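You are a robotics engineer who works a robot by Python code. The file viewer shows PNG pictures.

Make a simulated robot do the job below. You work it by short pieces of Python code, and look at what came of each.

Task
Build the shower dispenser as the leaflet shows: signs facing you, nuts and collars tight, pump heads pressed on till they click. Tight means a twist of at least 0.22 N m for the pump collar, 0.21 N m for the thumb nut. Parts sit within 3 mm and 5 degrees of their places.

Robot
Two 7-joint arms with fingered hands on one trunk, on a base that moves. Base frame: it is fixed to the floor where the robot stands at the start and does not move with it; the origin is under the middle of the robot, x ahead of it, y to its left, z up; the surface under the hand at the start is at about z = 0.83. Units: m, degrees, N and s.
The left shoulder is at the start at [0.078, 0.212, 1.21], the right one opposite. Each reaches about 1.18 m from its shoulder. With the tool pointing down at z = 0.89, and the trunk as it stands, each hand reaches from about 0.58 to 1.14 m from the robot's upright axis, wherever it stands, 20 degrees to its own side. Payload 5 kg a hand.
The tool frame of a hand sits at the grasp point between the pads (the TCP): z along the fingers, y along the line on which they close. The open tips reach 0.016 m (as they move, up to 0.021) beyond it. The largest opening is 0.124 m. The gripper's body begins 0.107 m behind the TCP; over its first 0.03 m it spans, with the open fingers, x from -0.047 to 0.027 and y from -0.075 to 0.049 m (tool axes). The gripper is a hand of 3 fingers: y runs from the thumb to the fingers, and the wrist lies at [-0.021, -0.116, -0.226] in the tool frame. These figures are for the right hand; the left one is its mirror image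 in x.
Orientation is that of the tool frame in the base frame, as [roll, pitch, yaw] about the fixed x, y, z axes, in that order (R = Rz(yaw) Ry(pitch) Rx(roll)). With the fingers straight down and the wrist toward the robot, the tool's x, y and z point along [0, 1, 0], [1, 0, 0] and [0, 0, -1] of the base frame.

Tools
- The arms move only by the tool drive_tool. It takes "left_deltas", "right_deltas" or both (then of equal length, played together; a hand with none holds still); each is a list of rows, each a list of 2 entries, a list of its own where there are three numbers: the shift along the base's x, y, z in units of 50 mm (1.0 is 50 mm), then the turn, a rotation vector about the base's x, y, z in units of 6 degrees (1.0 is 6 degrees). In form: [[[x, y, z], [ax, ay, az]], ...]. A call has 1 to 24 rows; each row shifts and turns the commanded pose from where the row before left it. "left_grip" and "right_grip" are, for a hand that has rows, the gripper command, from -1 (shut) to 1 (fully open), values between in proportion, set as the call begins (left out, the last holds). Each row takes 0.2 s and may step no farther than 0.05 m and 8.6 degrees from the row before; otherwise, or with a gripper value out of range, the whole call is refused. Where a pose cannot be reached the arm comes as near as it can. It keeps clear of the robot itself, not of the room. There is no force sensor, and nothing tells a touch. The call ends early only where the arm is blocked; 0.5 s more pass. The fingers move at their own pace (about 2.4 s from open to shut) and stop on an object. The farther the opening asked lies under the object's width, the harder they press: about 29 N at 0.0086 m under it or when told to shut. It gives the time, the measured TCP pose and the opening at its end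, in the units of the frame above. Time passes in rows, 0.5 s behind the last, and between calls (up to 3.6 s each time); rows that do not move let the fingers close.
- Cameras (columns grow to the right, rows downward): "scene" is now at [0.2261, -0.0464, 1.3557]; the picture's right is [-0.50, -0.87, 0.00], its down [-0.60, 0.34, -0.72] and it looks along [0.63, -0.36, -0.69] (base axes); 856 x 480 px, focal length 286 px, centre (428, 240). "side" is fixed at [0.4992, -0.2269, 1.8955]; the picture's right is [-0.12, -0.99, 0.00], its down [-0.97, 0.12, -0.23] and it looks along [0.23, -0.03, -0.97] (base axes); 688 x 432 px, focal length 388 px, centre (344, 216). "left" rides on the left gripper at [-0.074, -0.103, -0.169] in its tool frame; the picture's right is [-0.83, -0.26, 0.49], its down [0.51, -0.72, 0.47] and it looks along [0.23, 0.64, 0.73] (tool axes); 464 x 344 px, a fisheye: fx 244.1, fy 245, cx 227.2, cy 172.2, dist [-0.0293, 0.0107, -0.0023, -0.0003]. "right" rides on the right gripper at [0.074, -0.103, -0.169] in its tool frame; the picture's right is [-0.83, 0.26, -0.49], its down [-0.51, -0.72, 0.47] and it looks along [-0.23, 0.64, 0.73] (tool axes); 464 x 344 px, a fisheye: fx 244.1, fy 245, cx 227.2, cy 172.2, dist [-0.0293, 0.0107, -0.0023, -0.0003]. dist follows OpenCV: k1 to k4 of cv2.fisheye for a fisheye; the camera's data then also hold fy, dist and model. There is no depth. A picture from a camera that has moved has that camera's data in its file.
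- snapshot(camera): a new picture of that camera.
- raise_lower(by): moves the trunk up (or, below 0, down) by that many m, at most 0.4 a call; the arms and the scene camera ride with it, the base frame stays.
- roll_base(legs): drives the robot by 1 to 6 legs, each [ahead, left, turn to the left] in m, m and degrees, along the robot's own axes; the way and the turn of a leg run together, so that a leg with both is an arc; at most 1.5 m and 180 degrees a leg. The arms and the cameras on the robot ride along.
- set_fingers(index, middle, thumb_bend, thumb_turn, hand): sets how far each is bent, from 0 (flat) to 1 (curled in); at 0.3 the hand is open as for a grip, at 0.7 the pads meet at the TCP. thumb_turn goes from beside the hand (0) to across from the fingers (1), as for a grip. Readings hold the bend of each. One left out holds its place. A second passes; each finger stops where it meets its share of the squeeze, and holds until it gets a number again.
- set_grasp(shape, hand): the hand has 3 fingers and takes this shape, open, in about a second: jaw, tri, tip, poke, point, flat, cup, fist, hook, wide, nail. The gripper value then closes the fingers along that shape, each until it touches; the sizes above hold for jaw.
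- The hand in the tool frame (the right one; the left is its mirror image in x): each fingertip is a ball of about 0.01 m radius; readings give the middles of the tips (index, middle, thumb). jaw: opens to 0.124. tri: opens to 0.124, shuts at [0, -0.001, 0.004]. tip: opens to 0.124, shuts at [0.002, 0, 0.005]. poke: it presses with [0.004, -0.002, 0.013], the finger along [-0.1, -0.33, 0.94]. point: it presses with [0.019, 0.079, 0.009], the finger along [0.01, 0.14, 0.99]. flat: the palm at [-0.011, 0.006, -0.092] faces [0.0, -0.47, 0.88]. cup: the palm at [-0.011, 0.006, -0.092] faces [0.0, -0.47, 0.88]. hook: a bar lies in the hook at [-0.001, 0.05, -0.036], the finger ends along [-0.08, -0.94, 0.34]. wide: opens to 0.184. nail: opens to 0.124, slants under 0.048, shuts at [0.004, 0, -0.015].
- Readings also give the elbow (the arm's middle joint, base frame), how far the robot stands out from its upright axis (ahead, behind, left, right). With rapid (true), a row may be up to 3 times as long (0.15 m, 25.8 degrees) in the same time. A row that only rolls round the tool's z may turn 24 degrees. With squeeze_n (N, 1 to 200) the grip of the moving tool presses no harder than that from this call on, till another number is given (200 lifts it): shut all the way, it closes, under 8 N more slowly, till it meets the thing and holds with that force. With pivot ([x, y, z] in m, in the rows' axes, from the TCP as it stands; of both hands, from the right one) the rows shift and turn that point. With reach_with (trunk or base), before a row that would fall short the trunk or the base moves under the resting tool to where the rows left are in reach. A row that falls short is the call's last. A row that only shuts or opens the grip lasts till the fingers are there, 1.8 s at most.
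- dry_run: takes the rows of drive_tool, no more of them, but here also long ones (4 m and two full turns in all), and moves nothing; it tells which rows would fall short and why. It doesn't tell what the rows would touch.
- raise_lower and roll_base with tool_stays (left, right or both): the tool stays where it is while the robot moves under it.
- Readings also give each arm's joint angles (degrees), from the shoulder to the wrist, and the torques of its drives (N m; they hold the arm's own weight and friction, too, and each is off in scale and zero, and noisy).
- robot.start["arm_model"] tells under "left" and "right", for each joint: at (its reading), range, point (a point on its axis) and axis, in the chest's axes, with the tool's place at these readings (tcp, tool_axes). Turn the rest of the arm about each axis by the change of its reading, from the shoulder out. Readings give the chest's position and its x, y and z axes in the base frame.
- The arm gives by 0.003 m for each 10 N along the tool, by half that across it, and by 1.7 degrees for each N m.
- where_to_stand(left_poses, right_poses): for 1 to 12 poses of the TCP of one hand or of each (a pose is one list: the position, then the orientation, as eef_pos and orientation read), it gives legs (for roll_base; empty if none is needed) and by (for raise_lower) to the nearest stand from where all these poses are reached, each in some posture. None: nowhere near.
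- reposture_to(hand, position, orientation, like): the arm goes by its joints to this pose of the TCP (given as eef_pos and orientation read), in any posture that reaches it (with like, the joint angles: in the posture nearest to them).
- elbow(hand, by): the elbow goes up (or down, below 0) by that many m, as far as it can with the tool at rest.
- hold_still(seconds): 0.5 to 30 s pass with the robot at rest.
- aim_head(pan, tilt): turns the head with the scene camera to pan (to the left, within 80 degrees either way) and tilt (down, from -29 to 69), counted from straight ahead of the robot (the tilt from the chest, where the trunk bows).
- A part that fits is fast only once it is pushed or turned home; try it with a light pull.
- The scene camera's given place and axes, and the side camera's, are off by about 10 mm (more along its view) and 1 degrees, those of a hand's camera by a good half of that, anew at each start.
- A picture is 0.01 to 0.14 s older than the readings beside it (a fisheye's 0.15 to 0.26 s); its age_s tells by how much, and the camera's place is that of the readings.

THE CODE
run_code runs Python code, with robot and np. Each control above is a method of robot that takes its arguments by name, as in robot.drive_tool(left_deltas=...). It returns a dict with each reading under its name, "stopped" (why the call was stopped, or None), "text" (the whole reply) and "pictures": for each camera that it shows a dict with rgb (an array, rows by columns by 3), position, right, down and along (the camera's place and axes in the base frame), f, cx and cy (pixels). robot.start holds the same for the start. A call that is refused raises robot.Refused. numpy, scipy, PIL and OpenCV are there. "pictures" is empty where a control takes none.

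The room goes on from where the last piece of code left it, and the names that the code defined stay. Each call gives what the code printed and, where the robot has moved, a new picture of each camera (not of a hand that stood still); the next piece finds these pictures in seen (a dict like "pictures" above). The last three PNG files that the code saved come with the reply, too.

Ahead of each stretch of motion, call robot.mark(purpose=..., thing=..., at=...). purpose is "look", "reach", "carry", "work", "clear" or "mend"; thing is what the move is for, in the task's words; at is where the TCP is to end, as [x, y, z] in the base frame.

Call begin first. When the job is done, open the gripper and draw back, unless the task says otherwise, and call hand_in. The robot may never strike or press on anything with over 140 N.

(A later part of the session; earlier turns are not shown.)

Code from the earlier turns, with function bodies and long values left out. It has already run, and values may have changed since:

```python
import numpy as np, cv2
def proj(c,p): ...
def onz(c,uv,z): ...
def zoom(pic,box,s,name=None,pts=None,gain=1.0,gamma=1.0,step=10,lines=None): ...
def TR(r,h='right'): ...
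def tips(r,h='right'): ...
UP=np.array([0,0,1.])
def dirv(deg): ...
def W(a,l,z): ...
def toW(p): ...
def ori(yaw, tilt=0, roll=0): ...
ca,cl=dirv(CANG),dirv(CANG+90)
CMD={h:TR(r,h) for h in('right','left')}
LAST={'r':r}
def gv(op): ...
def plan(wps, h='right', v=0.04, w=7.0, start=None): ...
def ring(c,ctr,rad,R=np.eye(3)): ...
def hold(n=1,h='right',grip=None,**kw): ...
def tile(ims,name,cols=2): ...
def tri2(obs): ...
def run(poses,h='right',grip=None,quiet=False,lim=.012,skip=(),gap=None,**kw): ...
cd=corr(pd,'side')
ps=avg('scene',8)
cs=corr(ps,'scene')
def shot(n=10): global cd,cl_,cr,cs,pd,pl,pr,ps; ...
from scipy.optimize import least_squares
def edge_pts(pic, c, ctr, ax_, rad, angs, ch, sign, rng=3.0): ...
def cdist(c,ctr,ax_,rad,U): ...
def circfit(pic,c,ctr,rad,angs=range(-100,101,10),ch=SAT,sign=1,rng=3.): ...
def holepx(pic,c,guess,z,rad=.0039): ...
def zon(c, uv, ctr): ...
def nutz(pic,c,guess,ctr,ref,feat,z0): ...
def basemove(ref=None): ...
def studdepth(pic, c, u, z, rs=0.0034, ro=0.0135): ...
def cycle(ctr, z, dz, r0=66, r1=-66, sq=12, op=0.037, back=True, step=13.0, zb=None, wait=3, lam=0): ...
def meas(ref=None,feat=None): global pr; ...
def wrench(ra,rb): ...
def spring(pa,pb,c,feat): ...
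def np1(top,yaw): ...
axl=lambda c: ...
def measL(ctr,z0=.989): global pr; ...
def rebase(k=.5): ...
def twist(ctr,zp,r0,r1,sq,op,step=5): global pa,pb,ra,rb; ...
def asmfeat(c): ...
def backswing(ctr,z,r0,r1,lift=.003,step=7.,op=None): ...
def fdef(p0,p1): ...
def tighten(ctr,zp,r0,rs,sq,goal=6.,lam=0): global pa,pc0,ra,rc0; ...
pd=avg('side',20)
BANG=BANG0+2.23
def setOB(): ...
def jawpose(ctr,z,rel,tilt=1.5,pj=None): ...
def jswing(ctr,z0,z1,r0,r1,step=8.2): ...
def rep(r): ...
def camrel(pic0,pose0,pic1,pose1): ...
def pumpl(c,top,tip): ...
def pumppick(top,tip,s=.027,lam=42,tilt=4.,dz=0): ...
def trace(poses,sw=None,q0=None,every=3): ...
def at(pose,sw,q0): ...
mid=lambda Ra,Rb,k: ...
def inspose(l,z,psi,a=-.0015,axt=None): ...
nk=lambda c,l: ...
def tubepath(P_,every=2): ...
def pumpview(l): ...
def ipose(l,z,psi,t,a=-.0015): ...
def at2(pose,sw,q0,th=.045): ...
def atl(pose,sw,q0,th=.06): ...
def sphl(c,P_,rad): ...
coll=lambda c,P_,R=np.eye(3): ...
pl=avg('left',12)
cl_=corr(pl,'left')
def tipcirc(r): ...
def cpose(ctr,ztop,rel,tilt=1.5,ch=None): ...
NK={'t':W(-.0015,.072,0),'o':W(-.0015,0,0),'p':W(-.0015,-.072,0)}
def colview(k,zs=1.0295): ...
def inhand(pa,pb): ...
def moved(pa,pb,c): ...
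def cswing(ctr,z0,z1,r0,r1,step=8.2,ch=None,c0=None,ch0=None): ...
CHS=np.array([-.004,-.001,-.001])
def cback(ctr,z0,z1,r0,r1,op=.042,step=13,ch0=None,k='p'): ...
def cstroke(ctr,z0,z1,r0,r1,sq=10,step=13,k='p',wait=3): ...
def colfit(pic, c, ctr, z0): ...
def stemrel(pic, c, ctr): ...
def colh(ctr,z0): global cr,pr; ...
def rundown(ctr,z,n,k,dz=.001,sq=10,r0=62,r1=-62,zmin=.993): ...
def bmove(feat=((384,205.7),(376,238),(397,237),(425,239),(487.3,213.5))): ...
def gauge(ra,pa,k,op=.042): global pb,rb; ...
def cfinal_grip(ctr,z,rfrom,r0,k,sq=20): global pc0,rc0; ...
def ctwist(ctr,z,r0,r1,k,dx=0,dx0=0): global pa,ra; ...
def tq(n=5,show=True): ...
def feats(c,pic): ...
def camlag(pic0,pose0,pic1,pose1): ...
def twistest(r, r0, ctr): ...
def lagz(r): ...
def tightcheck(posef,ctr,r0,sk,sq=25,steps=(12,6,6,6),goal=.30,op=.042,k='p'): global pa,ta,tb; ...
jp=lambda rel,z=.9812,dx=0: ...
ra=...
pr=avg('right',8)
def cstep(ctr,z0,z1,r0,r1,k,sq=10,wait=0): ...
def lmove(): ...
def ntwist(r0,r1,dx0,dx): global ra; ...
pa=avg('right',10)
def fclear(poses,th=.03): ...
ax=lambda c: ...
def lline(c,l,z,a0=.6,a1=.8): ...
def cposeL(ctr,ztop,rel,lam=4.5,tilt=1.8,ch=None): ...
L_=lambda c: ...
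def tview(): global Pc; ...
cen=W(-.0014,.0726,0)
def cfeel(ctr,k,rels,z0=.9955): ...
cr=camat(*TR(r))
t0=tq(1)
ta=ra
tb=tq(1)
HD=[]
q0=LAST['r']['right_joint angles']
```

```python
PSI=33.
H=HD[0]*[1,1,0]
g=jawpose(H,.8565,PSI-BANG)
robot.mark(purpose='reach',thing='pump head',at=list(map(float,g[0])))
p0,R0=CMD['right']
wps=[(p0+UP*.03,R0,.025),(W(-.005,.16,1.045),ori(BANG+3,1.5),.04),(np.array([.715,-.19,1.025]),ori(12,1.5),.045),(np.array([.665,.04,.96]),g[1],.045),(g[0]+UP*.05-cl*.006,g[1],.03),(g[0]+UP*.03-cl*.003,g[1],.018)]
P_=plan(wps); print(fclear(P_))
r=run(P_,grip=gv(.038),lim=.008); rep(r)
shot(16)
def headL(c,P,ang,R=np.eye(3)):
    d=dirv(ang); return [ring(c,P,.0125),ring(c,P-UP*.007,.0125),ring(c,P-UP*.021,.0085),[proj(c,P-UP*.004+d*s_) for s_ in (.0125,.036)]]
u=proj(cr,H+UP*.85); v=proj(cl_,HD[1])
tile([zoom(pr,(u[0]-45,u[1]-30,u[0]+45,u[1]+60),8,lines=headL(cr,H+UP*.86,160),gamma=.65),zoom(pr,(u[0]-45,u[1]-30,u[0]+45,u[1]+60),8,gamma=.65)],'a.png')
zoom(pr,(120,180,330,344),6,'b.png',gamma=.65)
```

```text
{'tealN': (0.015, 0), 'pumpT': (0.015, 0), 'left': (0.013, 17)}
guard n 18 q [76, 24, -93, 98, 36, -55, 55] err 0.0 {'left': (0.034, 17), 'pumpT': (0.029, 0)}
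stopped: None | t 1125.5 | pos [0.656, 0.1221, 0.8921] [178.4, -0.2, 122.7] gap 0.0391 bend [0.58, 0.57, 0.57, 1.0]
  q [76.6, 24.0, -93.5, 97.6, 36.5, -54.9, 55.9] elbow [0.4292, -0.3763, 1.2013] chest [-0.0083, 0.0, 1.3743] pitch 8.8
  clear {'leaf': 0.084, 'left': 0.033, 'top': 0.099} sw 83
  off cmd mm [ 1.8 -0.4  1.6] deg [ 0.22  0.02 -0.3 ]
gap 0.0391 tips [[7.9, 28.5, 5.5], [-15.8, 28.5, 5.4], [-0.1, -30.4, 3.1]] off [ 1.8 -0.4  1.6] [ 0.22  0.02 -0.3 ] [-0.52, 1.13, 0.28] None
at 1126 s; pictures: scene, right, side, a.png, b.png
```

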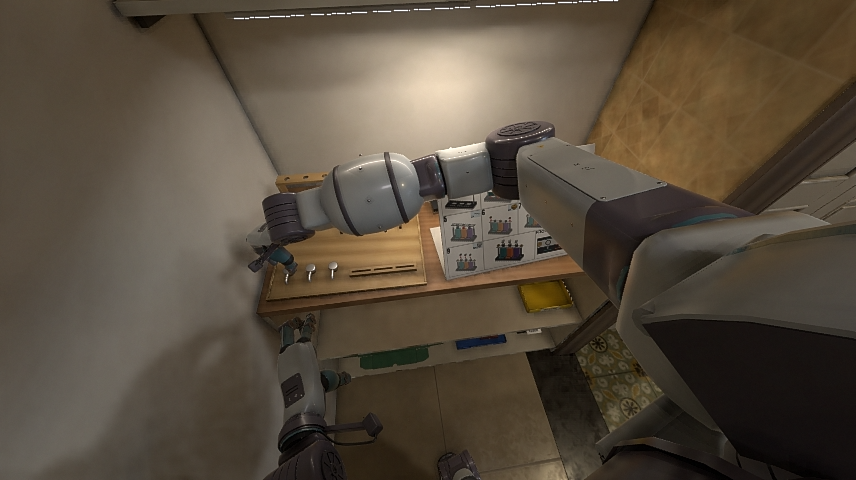

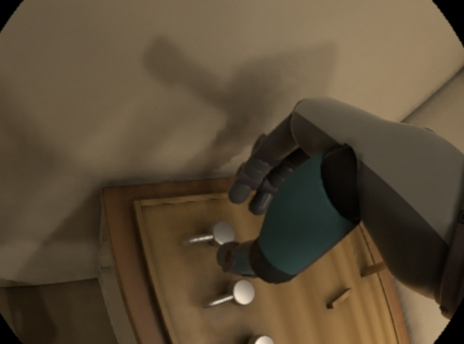

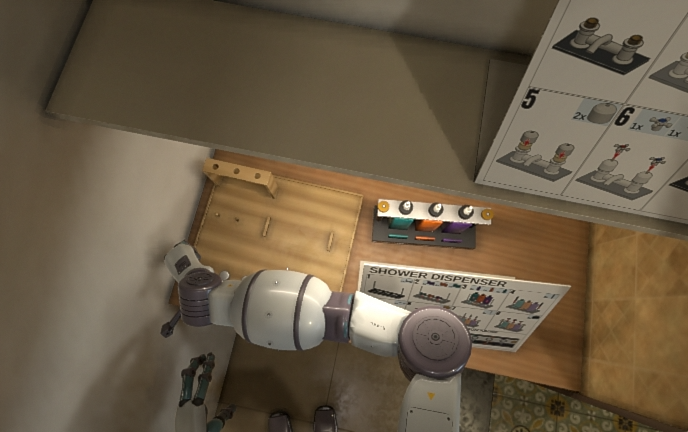

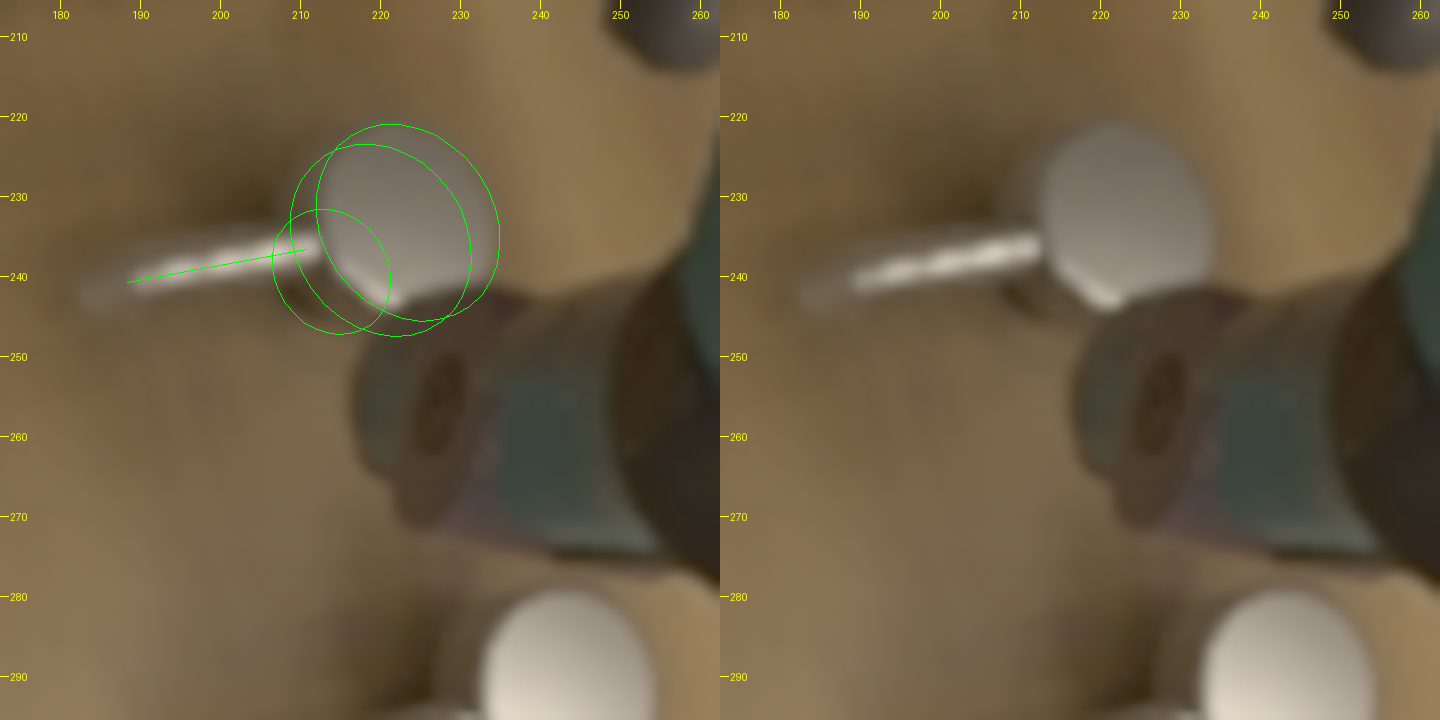

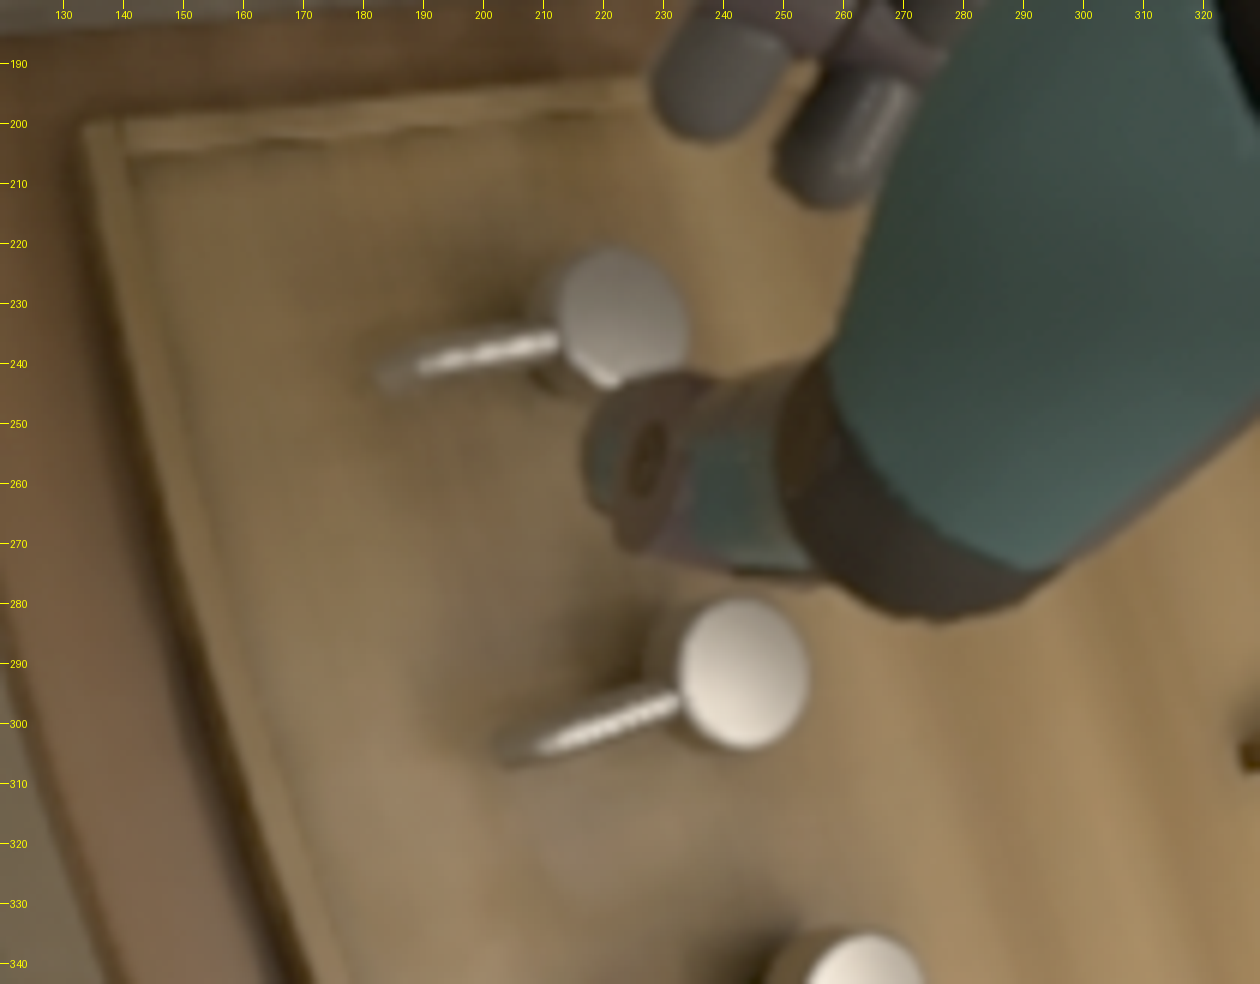

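```python
PJH=np.array([-.0025,.001,.004])
def headfit(pic,c,P,rad=.012,angs=None,sg=-1):
    U=edge_pts(pic,c,P,UP,rad,list(angs),lambda g_:np.log(g_[...,2]+8),sg,2.5)
    s=least_squares(lambda x:cdist(c,P+np.array([x[0],x[1],0]),UP,x[2],U),[0,0,rad],x_scale=.001,loss='soft_l1',f_scale=.3); return P+np.r_[s.x[:2],0],s.x[2],np.abs(s.fun).mean()
H1=H+dirv(70)*.0006-np.array([.001,-.0003,0])
g=jawpose(H1,.855,PSI-BANG,pj=PJH)
r=run(plan([(g[0],g[1],.012)]),lim=.008,quiet=True); rep(r); print(tips(r).round(4))
shot(12); p,R=TR(r); print('head in tool',(R.T@(H+UP*.86-p)).round(4))
Ph=p+R@PJH; Ph[2]=.86
tile([zoom(pr,(185,180,285,280),7,lines=headL(cr,Ph,160),gamma=.65),zoom(pl,(195,135,275,195),9,gamma=.7)],'a.png')
```

```text
gap 0.0391 tips [[7.9, 28.5, 5.5], [-15.8, 28.5, 5.4], [-0.1, -30.4, 3.1]] off [1.8 0.9 0.6] [ 0.22  0.02 -0.3 ] [-0.43, 1.21, 0.32] None
[[0.6754 0.1483 0.8549]
 [0.6882 0.1284 0.8549]
 [0.6301 0.1098 0.8557]]
head in tool [-0.0035 -0.0007 -0.0004]
at 1127 s; pictures: scene, right, side, a.png
```

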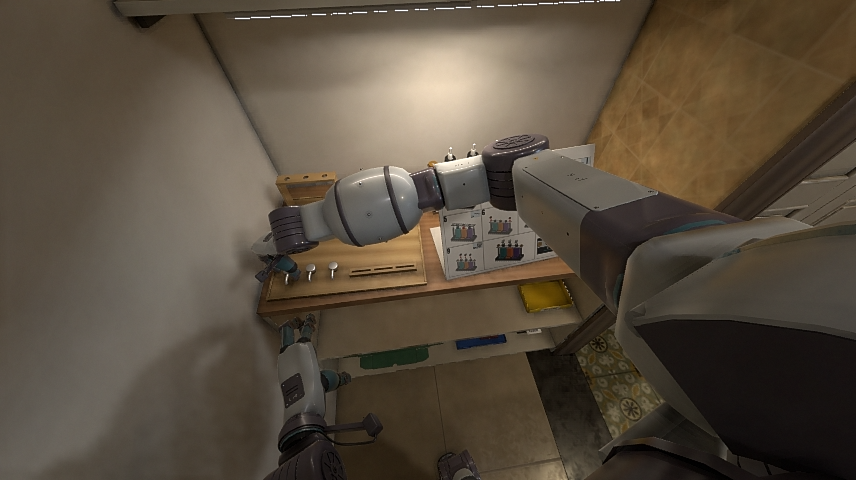

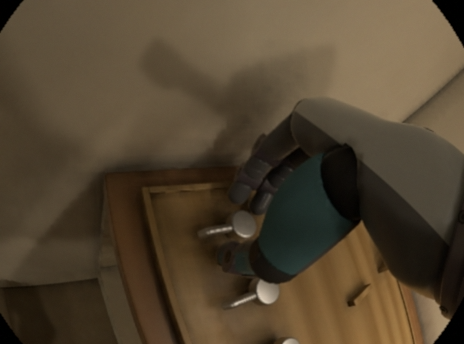

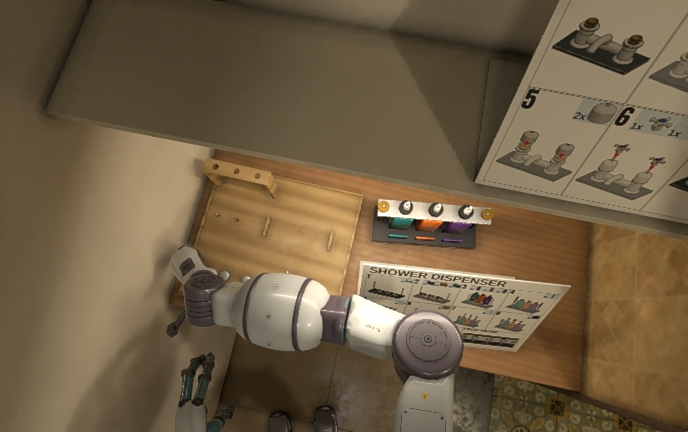

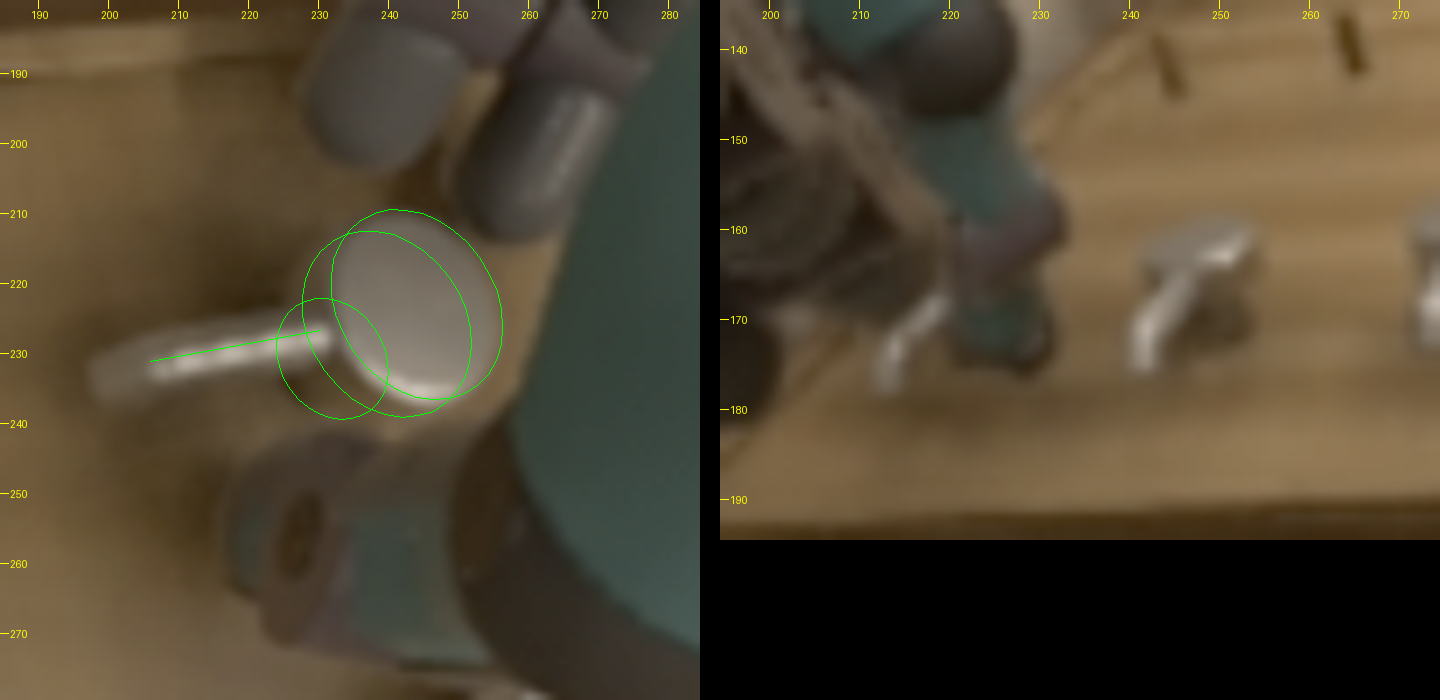

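```python
pre=pr; rpre=r
r=hold(1,grip=-1,squeeze_n=20,quiet=True); rep(r); print(tipcirc(r))
shot(16); p,R=TR(r)
tile([zoom(pre,(190,195,270,255),9,lines=headL(cr,Ph,160),gamma=.65),zoom(pr,(190,195,270,255),9,lines=headL(cr,Ph,160),gamma=.65),zoom(pl,(195,145,255,190),12,gamma=.7),zoom(ps,(265,250,325,295),12,gamma=.7)],'a.png')
```

```text
gap 0.0146 tips [[9.3, 16.6, 5.6], [-16.3, 17.1, 4.8], [1.4, -20.0, 4.1]] off [1.7 0.9 0.4] [ 0.22  0.02 -0.3 ] [-0.43, 1.03, 0.46] None
(array([-0.0038,  0.0003]), np.float64(0.02094203432060417))
at 1128 s; pictures: scene, right, side, a.png
```

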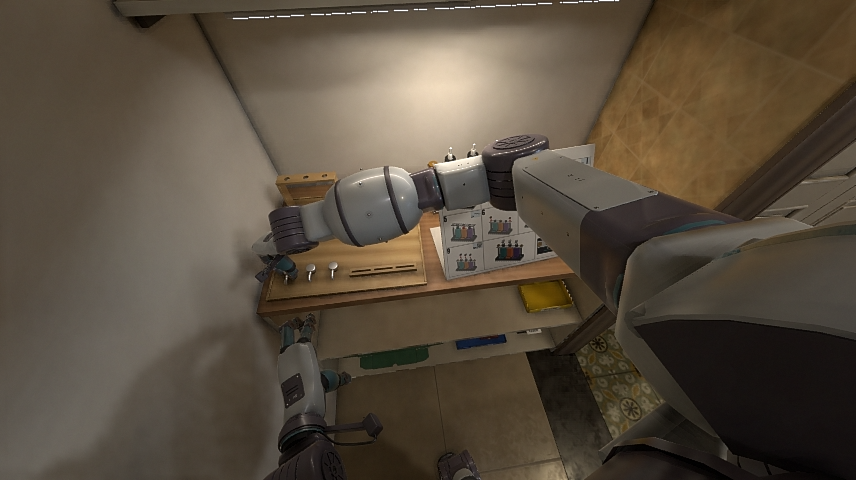

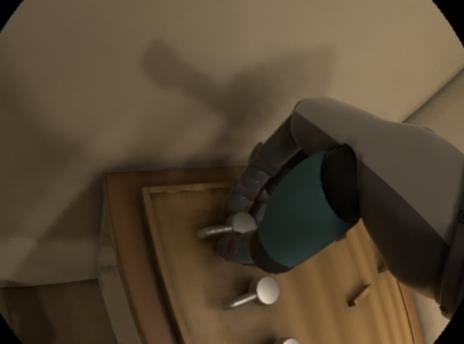

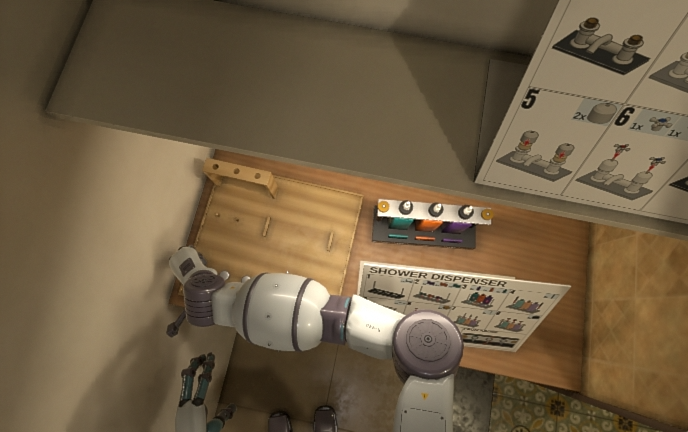

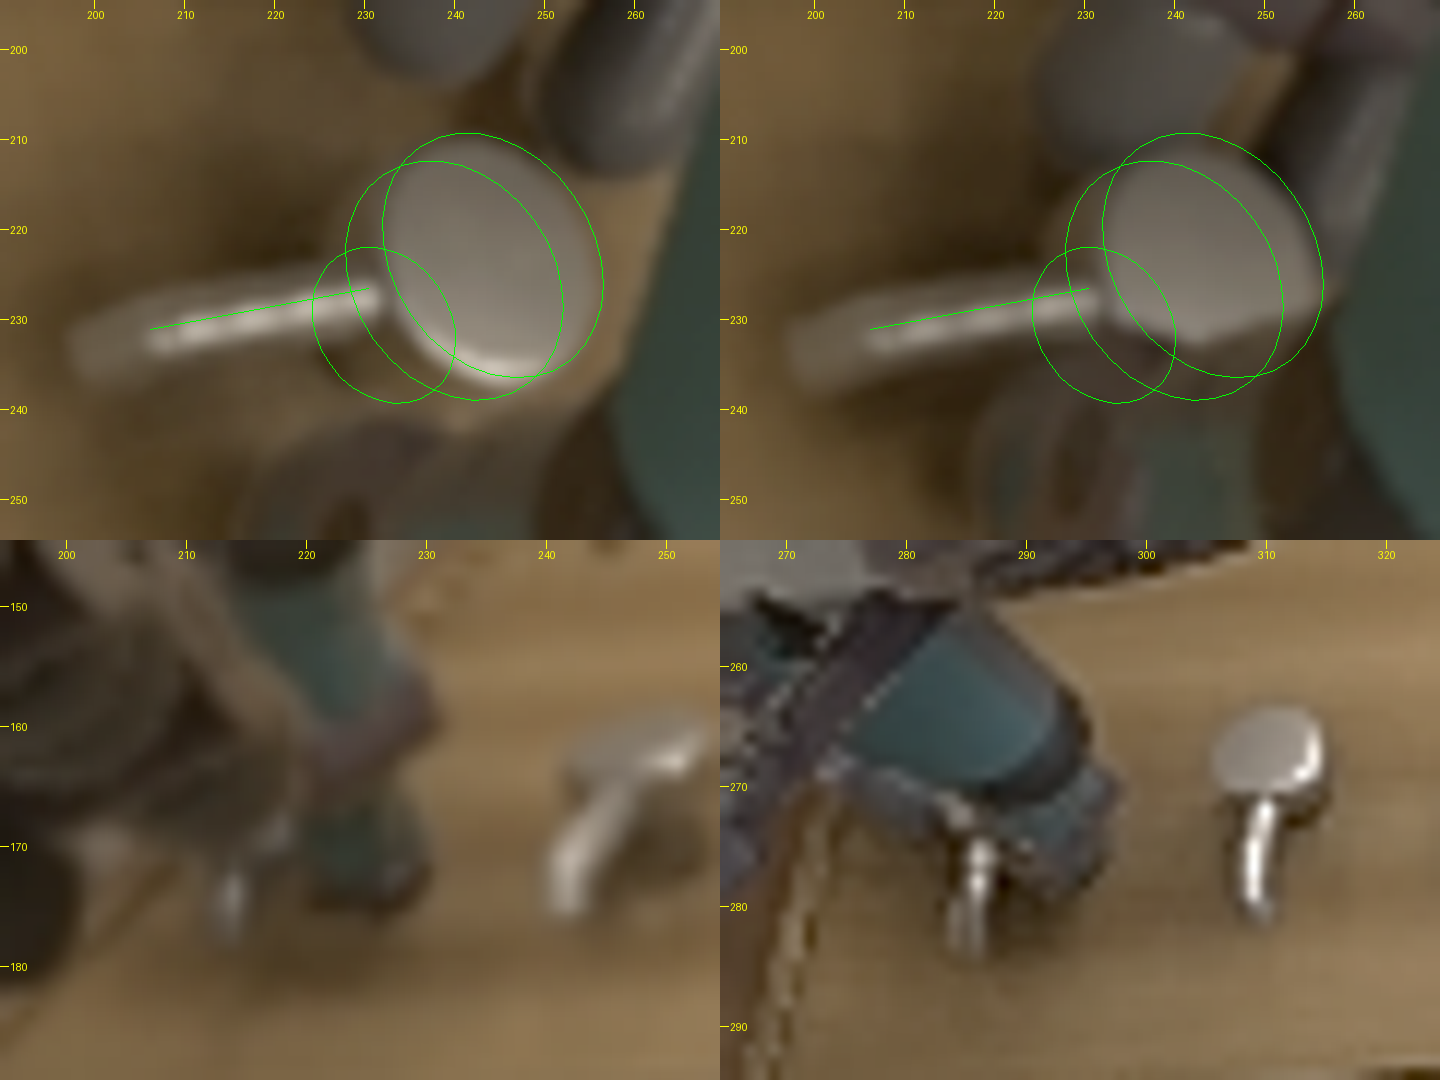

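```python
print({k:toW(NK[k]).round(4) for k in 'top'})
L_=lambda c:sum([[ring(c,NK[k]*[1,1,0]+UP*1.0295,.0035),ring(c,NK[k]*[1,1,0]+UP*.9935,.016)] for k in 'top'],[])+[[proj(c,W(a_,l_,.972)) for a_,l_ in ((.021,.138),(.021,-.138),(-.021,-.138),(-.021,.138),(.021,.138))]]
tile([zoom(pd,(370,190,500,250),12,lines=L_(cd),gamma=1.1),zoom(pd,(370,190,500,250),12,gamma=1.1)],'a.png',cols=1)
```

```text
{'t': array([-0.0015,  0.072 ,  0.    ]), 'o': array([-0.0015, -0.    ,  0.    ]), 'p': array([-0.0015, -0.072 ,  0.    ])}
at 1128 s; pictures: a.png
```

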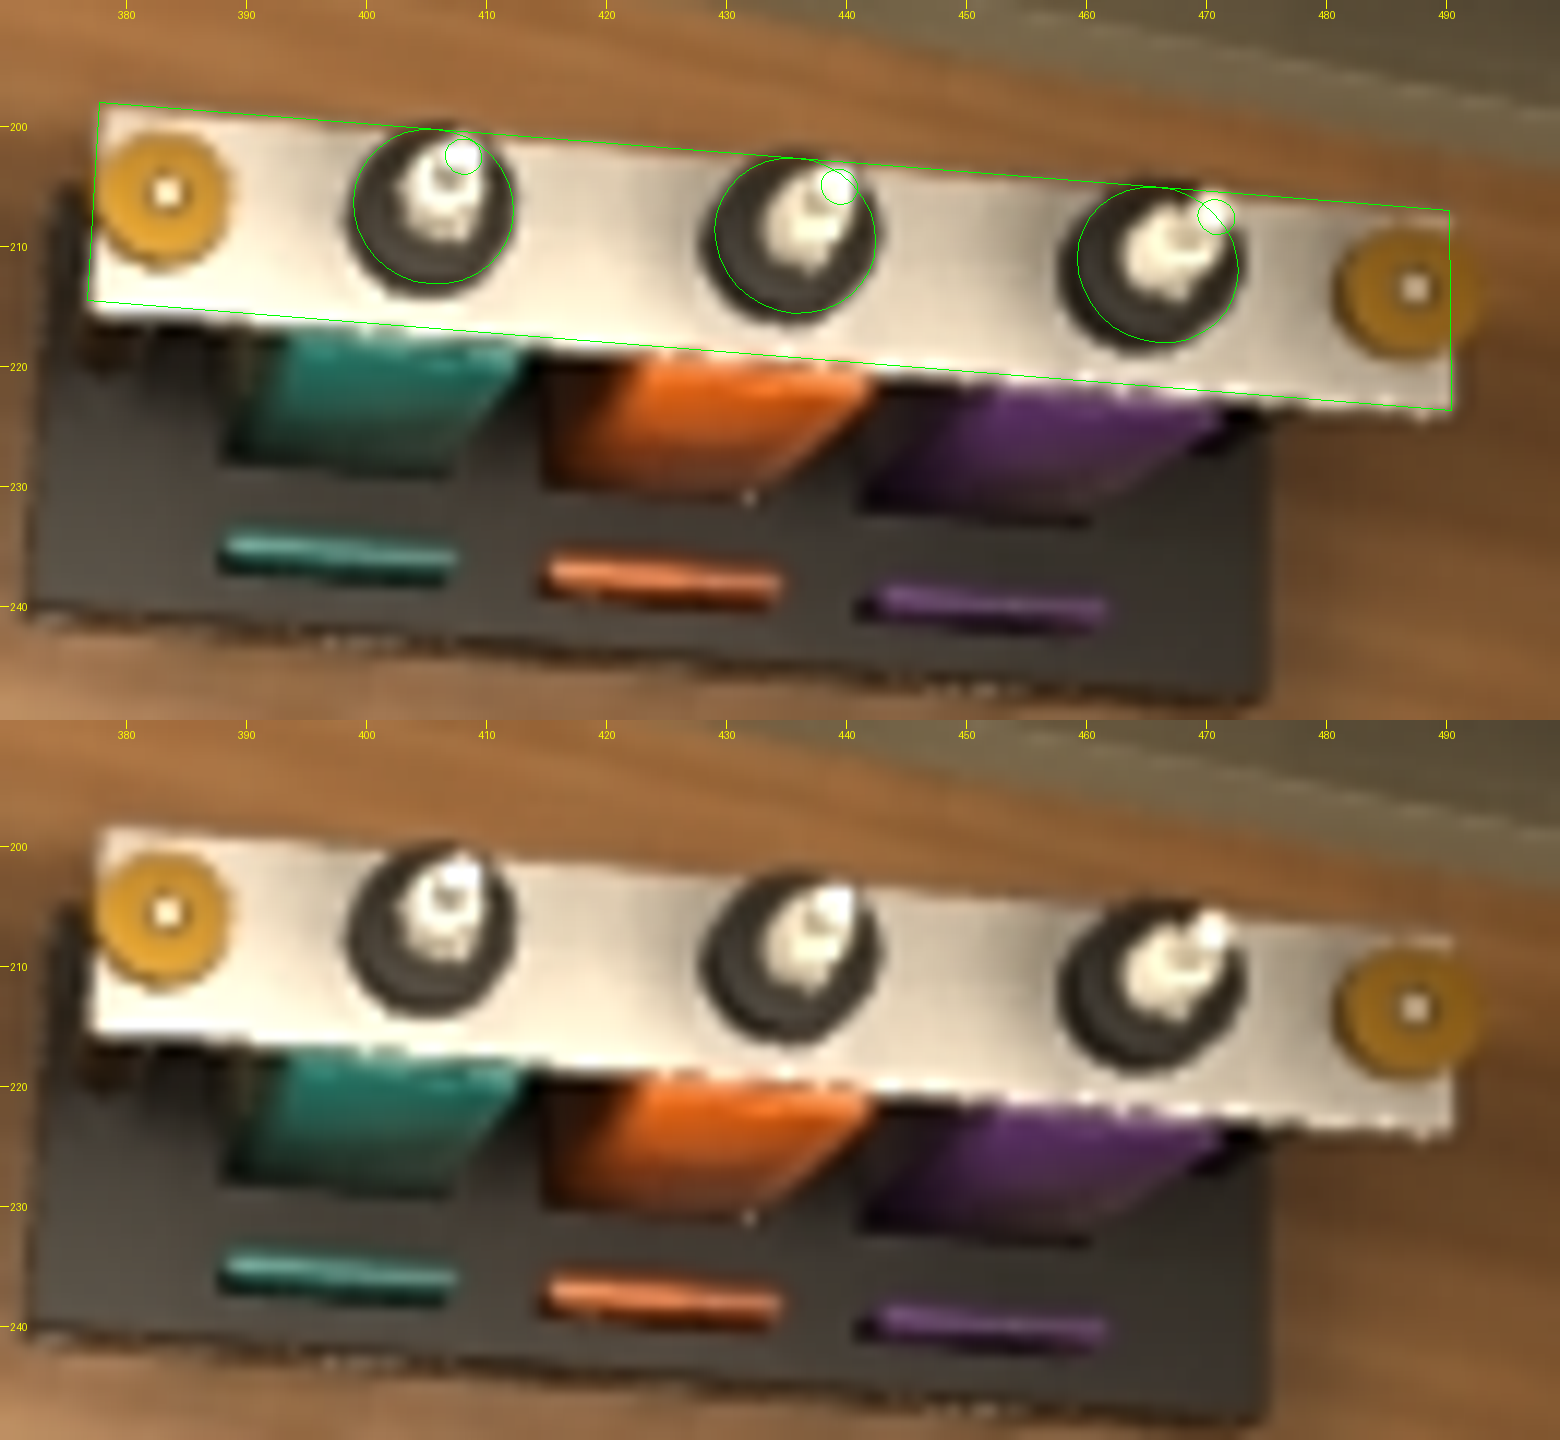

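```python
ST={'p':W(-.0015,-.0714,0),'o':W(-.0015,.0003,0),'t':W(-.0013,.0726,0)}
HH=np.array([-.003,.0002,-.0005]); RELH=PSI+8.3-BANG; print(RELH)
def hpose(k,ztop,rel=None,d=(0,0)):
    c=ST[k]+W(d[0],d[1],0)-W(0,0,0); return cpose(c,ztop,RELH if rel is None else rel,ch=HH)
g=hpose('p',1.057)
robot.mark(purpose='carry',thing='pump head',at=list(map(float,hpose('p',1.04)[0])))
p0,R0=CMD['right']
wps=[(p0+UP*.035,R0,.014),(np.array([.665,.05,.955]),R0,.04),(np.array([.72,-.19,1.04]),mid(R0,g[1],.5),.045),(W(-.008,.15,1.064),g[1],.045),(W(-.003,-.03,1.063),g[1],.035),(g[0],g[1],.014)]
P_=plan(wps); print(fclear(P_)); print([toW(p).round(3).tolist() for p,R in P_[-11:]])
r=run(P_,lim=.008); rep(r)
def hview(k,ang=None,zs=1.0295):
    global Ph
    shot(16); p,R=TR(LAST['r']); Ph=p+R@HH; print('head top',toW(Ph).round(4))
    c0=ST[k]; L_=lambda c:headL(c,Ph,BANG+180)+[ring(c,c0+UP*zs,.0035),ring(c,c0+UP*1.012,.007),ring(c,c0+UP*.9935,.016)]
    u=proj(cs,c0+UP*1.03)
    tile([zoom(pr,(180,195,270,275),8,lines=L_(cr),gamma=.7),zoom(pr,(180,195,270,275),8,gamma=.7),zoom(ps,(u[0]-22,u[1]-20,u[0]+22,u[1]+20),16,lines=L_(cs),gamma=.8),zoom(ps,(u[0]-22,u[1]-20,u[0]+22,u[1]+20),16,gamma=.8)],'a.png')
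hview('p')
```

```text
52.87
{'left': (0.01, 0), 'pumpT': (0.013, 17), 'pumpO': (0.012, 20), 'pumpP': (0.015, 21)}
[[-0.023, 0.193, 1.056], [-0.011, 0.153, 1.062], [-0.007, 0.117, 1.064], [-0.006, 0.083, 1.064], [-0.005, 0.049, 1.063], [-0.004, 0.014, 1.063], [-0.003, -0.018, 1.063], [-0.003, -0.039, 1.061], [-0.004, -0.053, 1.059], [-0.004, -0.065, 1.057], [-0.004, -0.07, 1.056]]
guard n 24 q [86, 73, -84, 80, 114, -53, -45] err 0.0 {'shelf': (0.029, 17), 'left': (0.031, 0)}
stopped: None | t 1133.5 | pos [0.6987, -0.5491, 1.0568] [178.5, 0.1, 131.1] gap 0.0129 bend [0.66, 0.65, 0.65, 1.0]
  q [84.9, 73.0, -82.7, 79.5, 113.4, -53.1, -45.0] elbow [0.1841, -0.6614, 1.3362] chest [-0.0078, 0.0001, 1.3737] pitch 9.0
  clear {'shelf': 0.035, 'back': 0.074, 'right': 0.069} sw 92
  off cmd mm [ 0.5 -0.4  0.3] deg [-0.08 -0.07 -0.2 ]
gap 0.0129 tips [[8.8, 15.5, 4.8], [-15.5, 15.9, 5.7], [1.2, -19.3, 4.2]] off [ 0.5 -0.4  0.3] [-0.08 -0.07 -0.2 ] [1.0, 1.21, 0.45] None
head top [-0.0009 -0.0717  1.0573]
at 1134 s; pictures: scene, right, side, a.png
```

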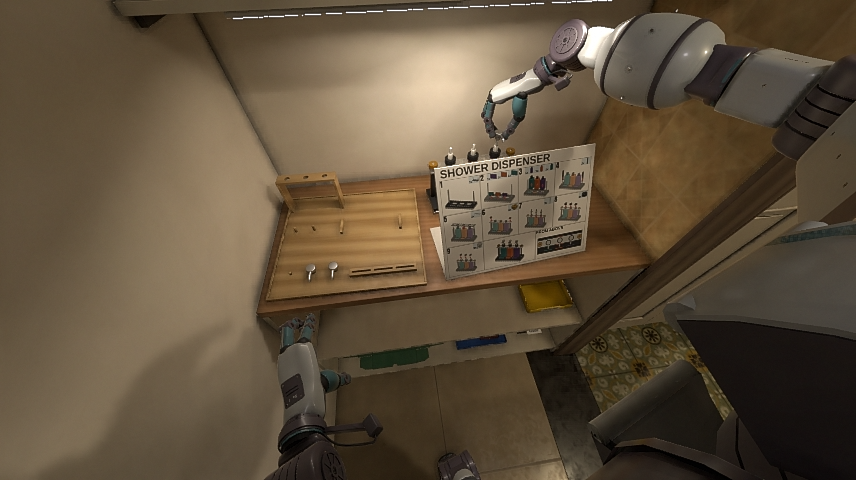

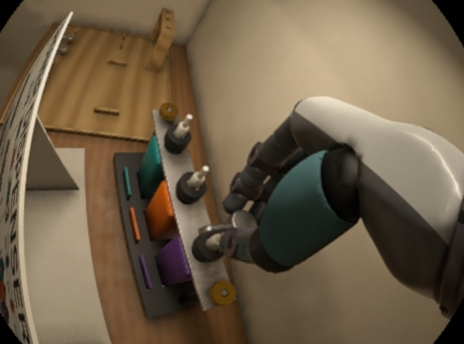

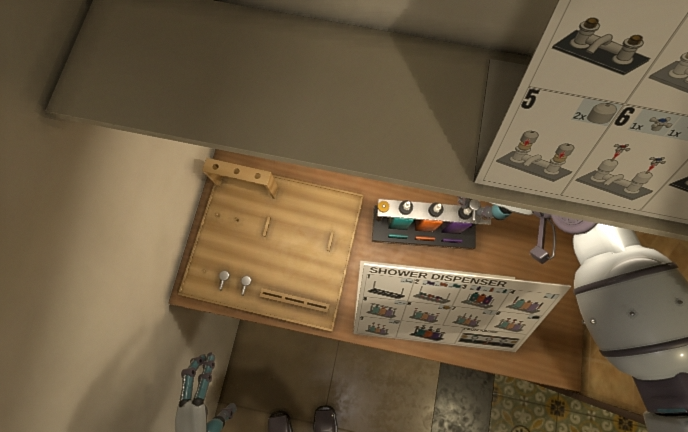

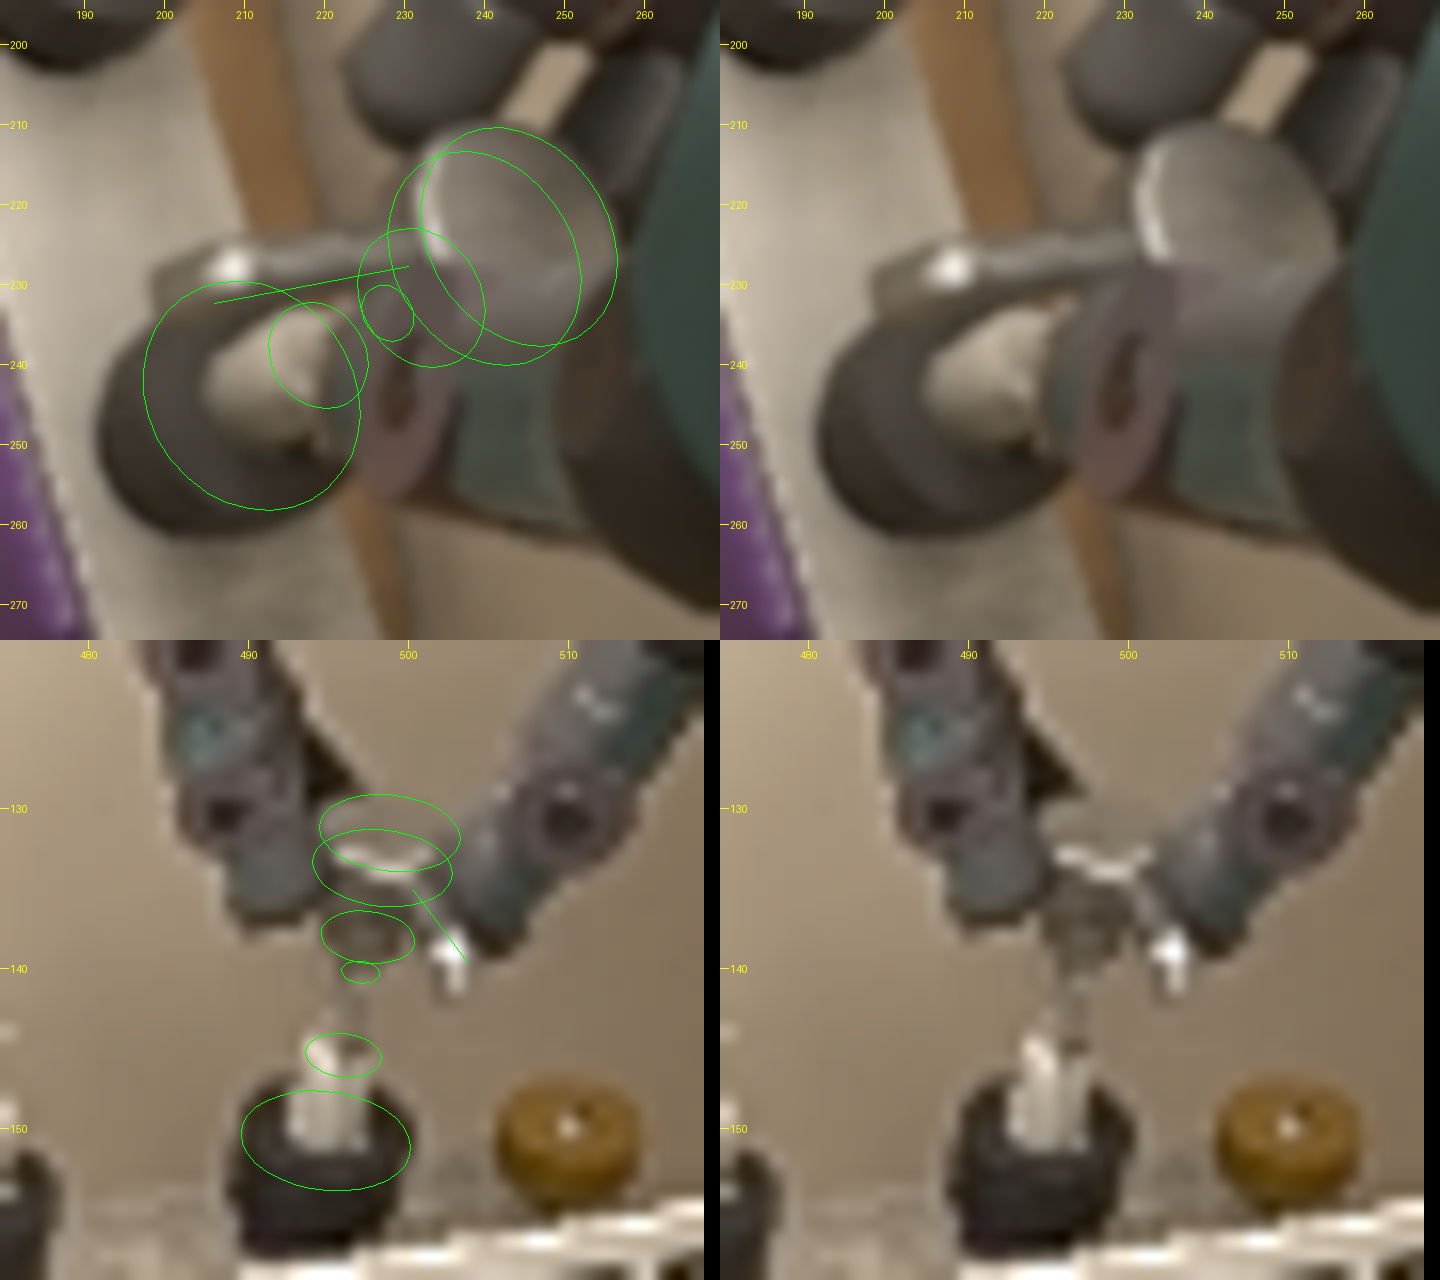

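```python
shot(30)
v=proj(cd,Ph)
L_=lambda c:headL(c,Ph,BANG+180)
tile([zoom(pd,(v[0]-20,v[1]-15,v[0]+20,v[1]+25),17,lines=L_(cd),gamma=1),zoom(pd,(v[0]-20,v[1]-15,v[0]+20,v[1]+25),17,gamma=1),zoom(pre,(192,203,262,245),10,gamma=.6,gain=1.3,step=5),zoom(pr,(192,203,262,245),10,gamma=.8,gain=1.3,step=5)],'a.png')
```

```text
at 1134 s; pictures: a.png
```

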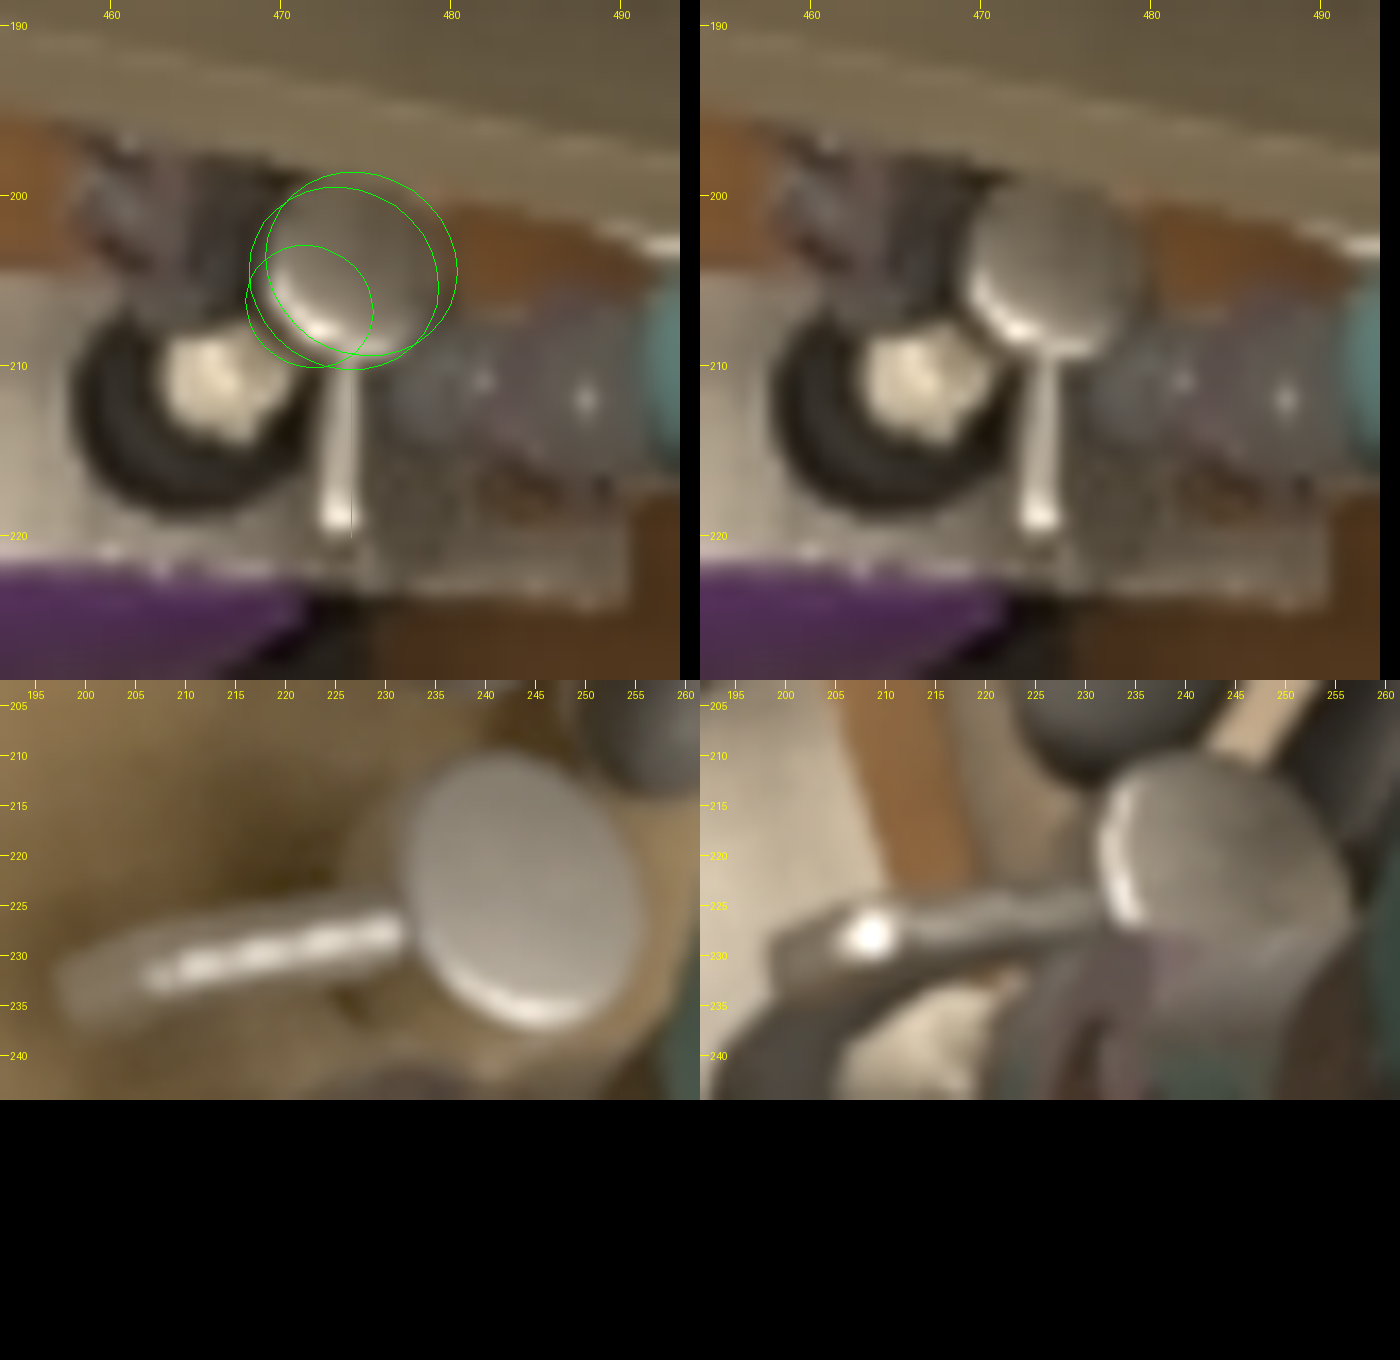

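```python
RELH=55.3; HH=HH+ori(BANG+RELH,1.5).T@(W(-.0008,.0007,0)-W(0,0,0))
r0_=LAST['r']
r=run(plan([(*hpose('p',1.053),.006,3),(*hpose('p',1.047),.003)]),lim=.008,skip=('pumpP',),quiet=True); rep(r)
print(np.array(r['right_joint torques'])-np.array(r0_['right_joint torques']))
def hview(k,zs=1.0295):
    global Ph
    shot(16); p,R=TR(LAST['r']); Ph=p+R@HH; print('head top',toW(Ph).round(4))
    c0=ST[k]; L_=lambda c:headL(c,Ph,BANG+180)+[ring(c,c0+UP*1.012,.007),ring(c,c0+UP*.9935,.016)]
    u=proj(cs,c0+UP*1.025); v=proj(cd,Ph)
    tile([zoom(pr,(185,195,270,270),7.5,gamma=.7),zoom(pd,(v[0]-20,v[1]-12,v[0]+20,v[1]+24),16,lines=L_(cd)),zoom(ps,(u[0]-20,u[1]-18,u[0]+20,u[1]+18),16,lines=L_(cs),gamma=.8),zoom(ps,(u[0]-20,u[1]-18,u[0]+20,u[1]+18),16,gamma=.8)],'a.png')
hview('p')
```

```text
gap 0.0128 tips [[8.8, 15.5, 4.8], [-15.6, 16.0, 4.7], [1.2, -19.3, 4.2]] off [0.5 0.1 2.9] [ 0.   -0.   -0.43] [0.86, 0.94, 0.39] None
[-0.96  0.14 -1.09 -0.11 -0.14 -0.27 -0.06]
head top [-0.001  -0.0712  1.0499]
at 1135 s; pictures: scene, right, side, a.png
```

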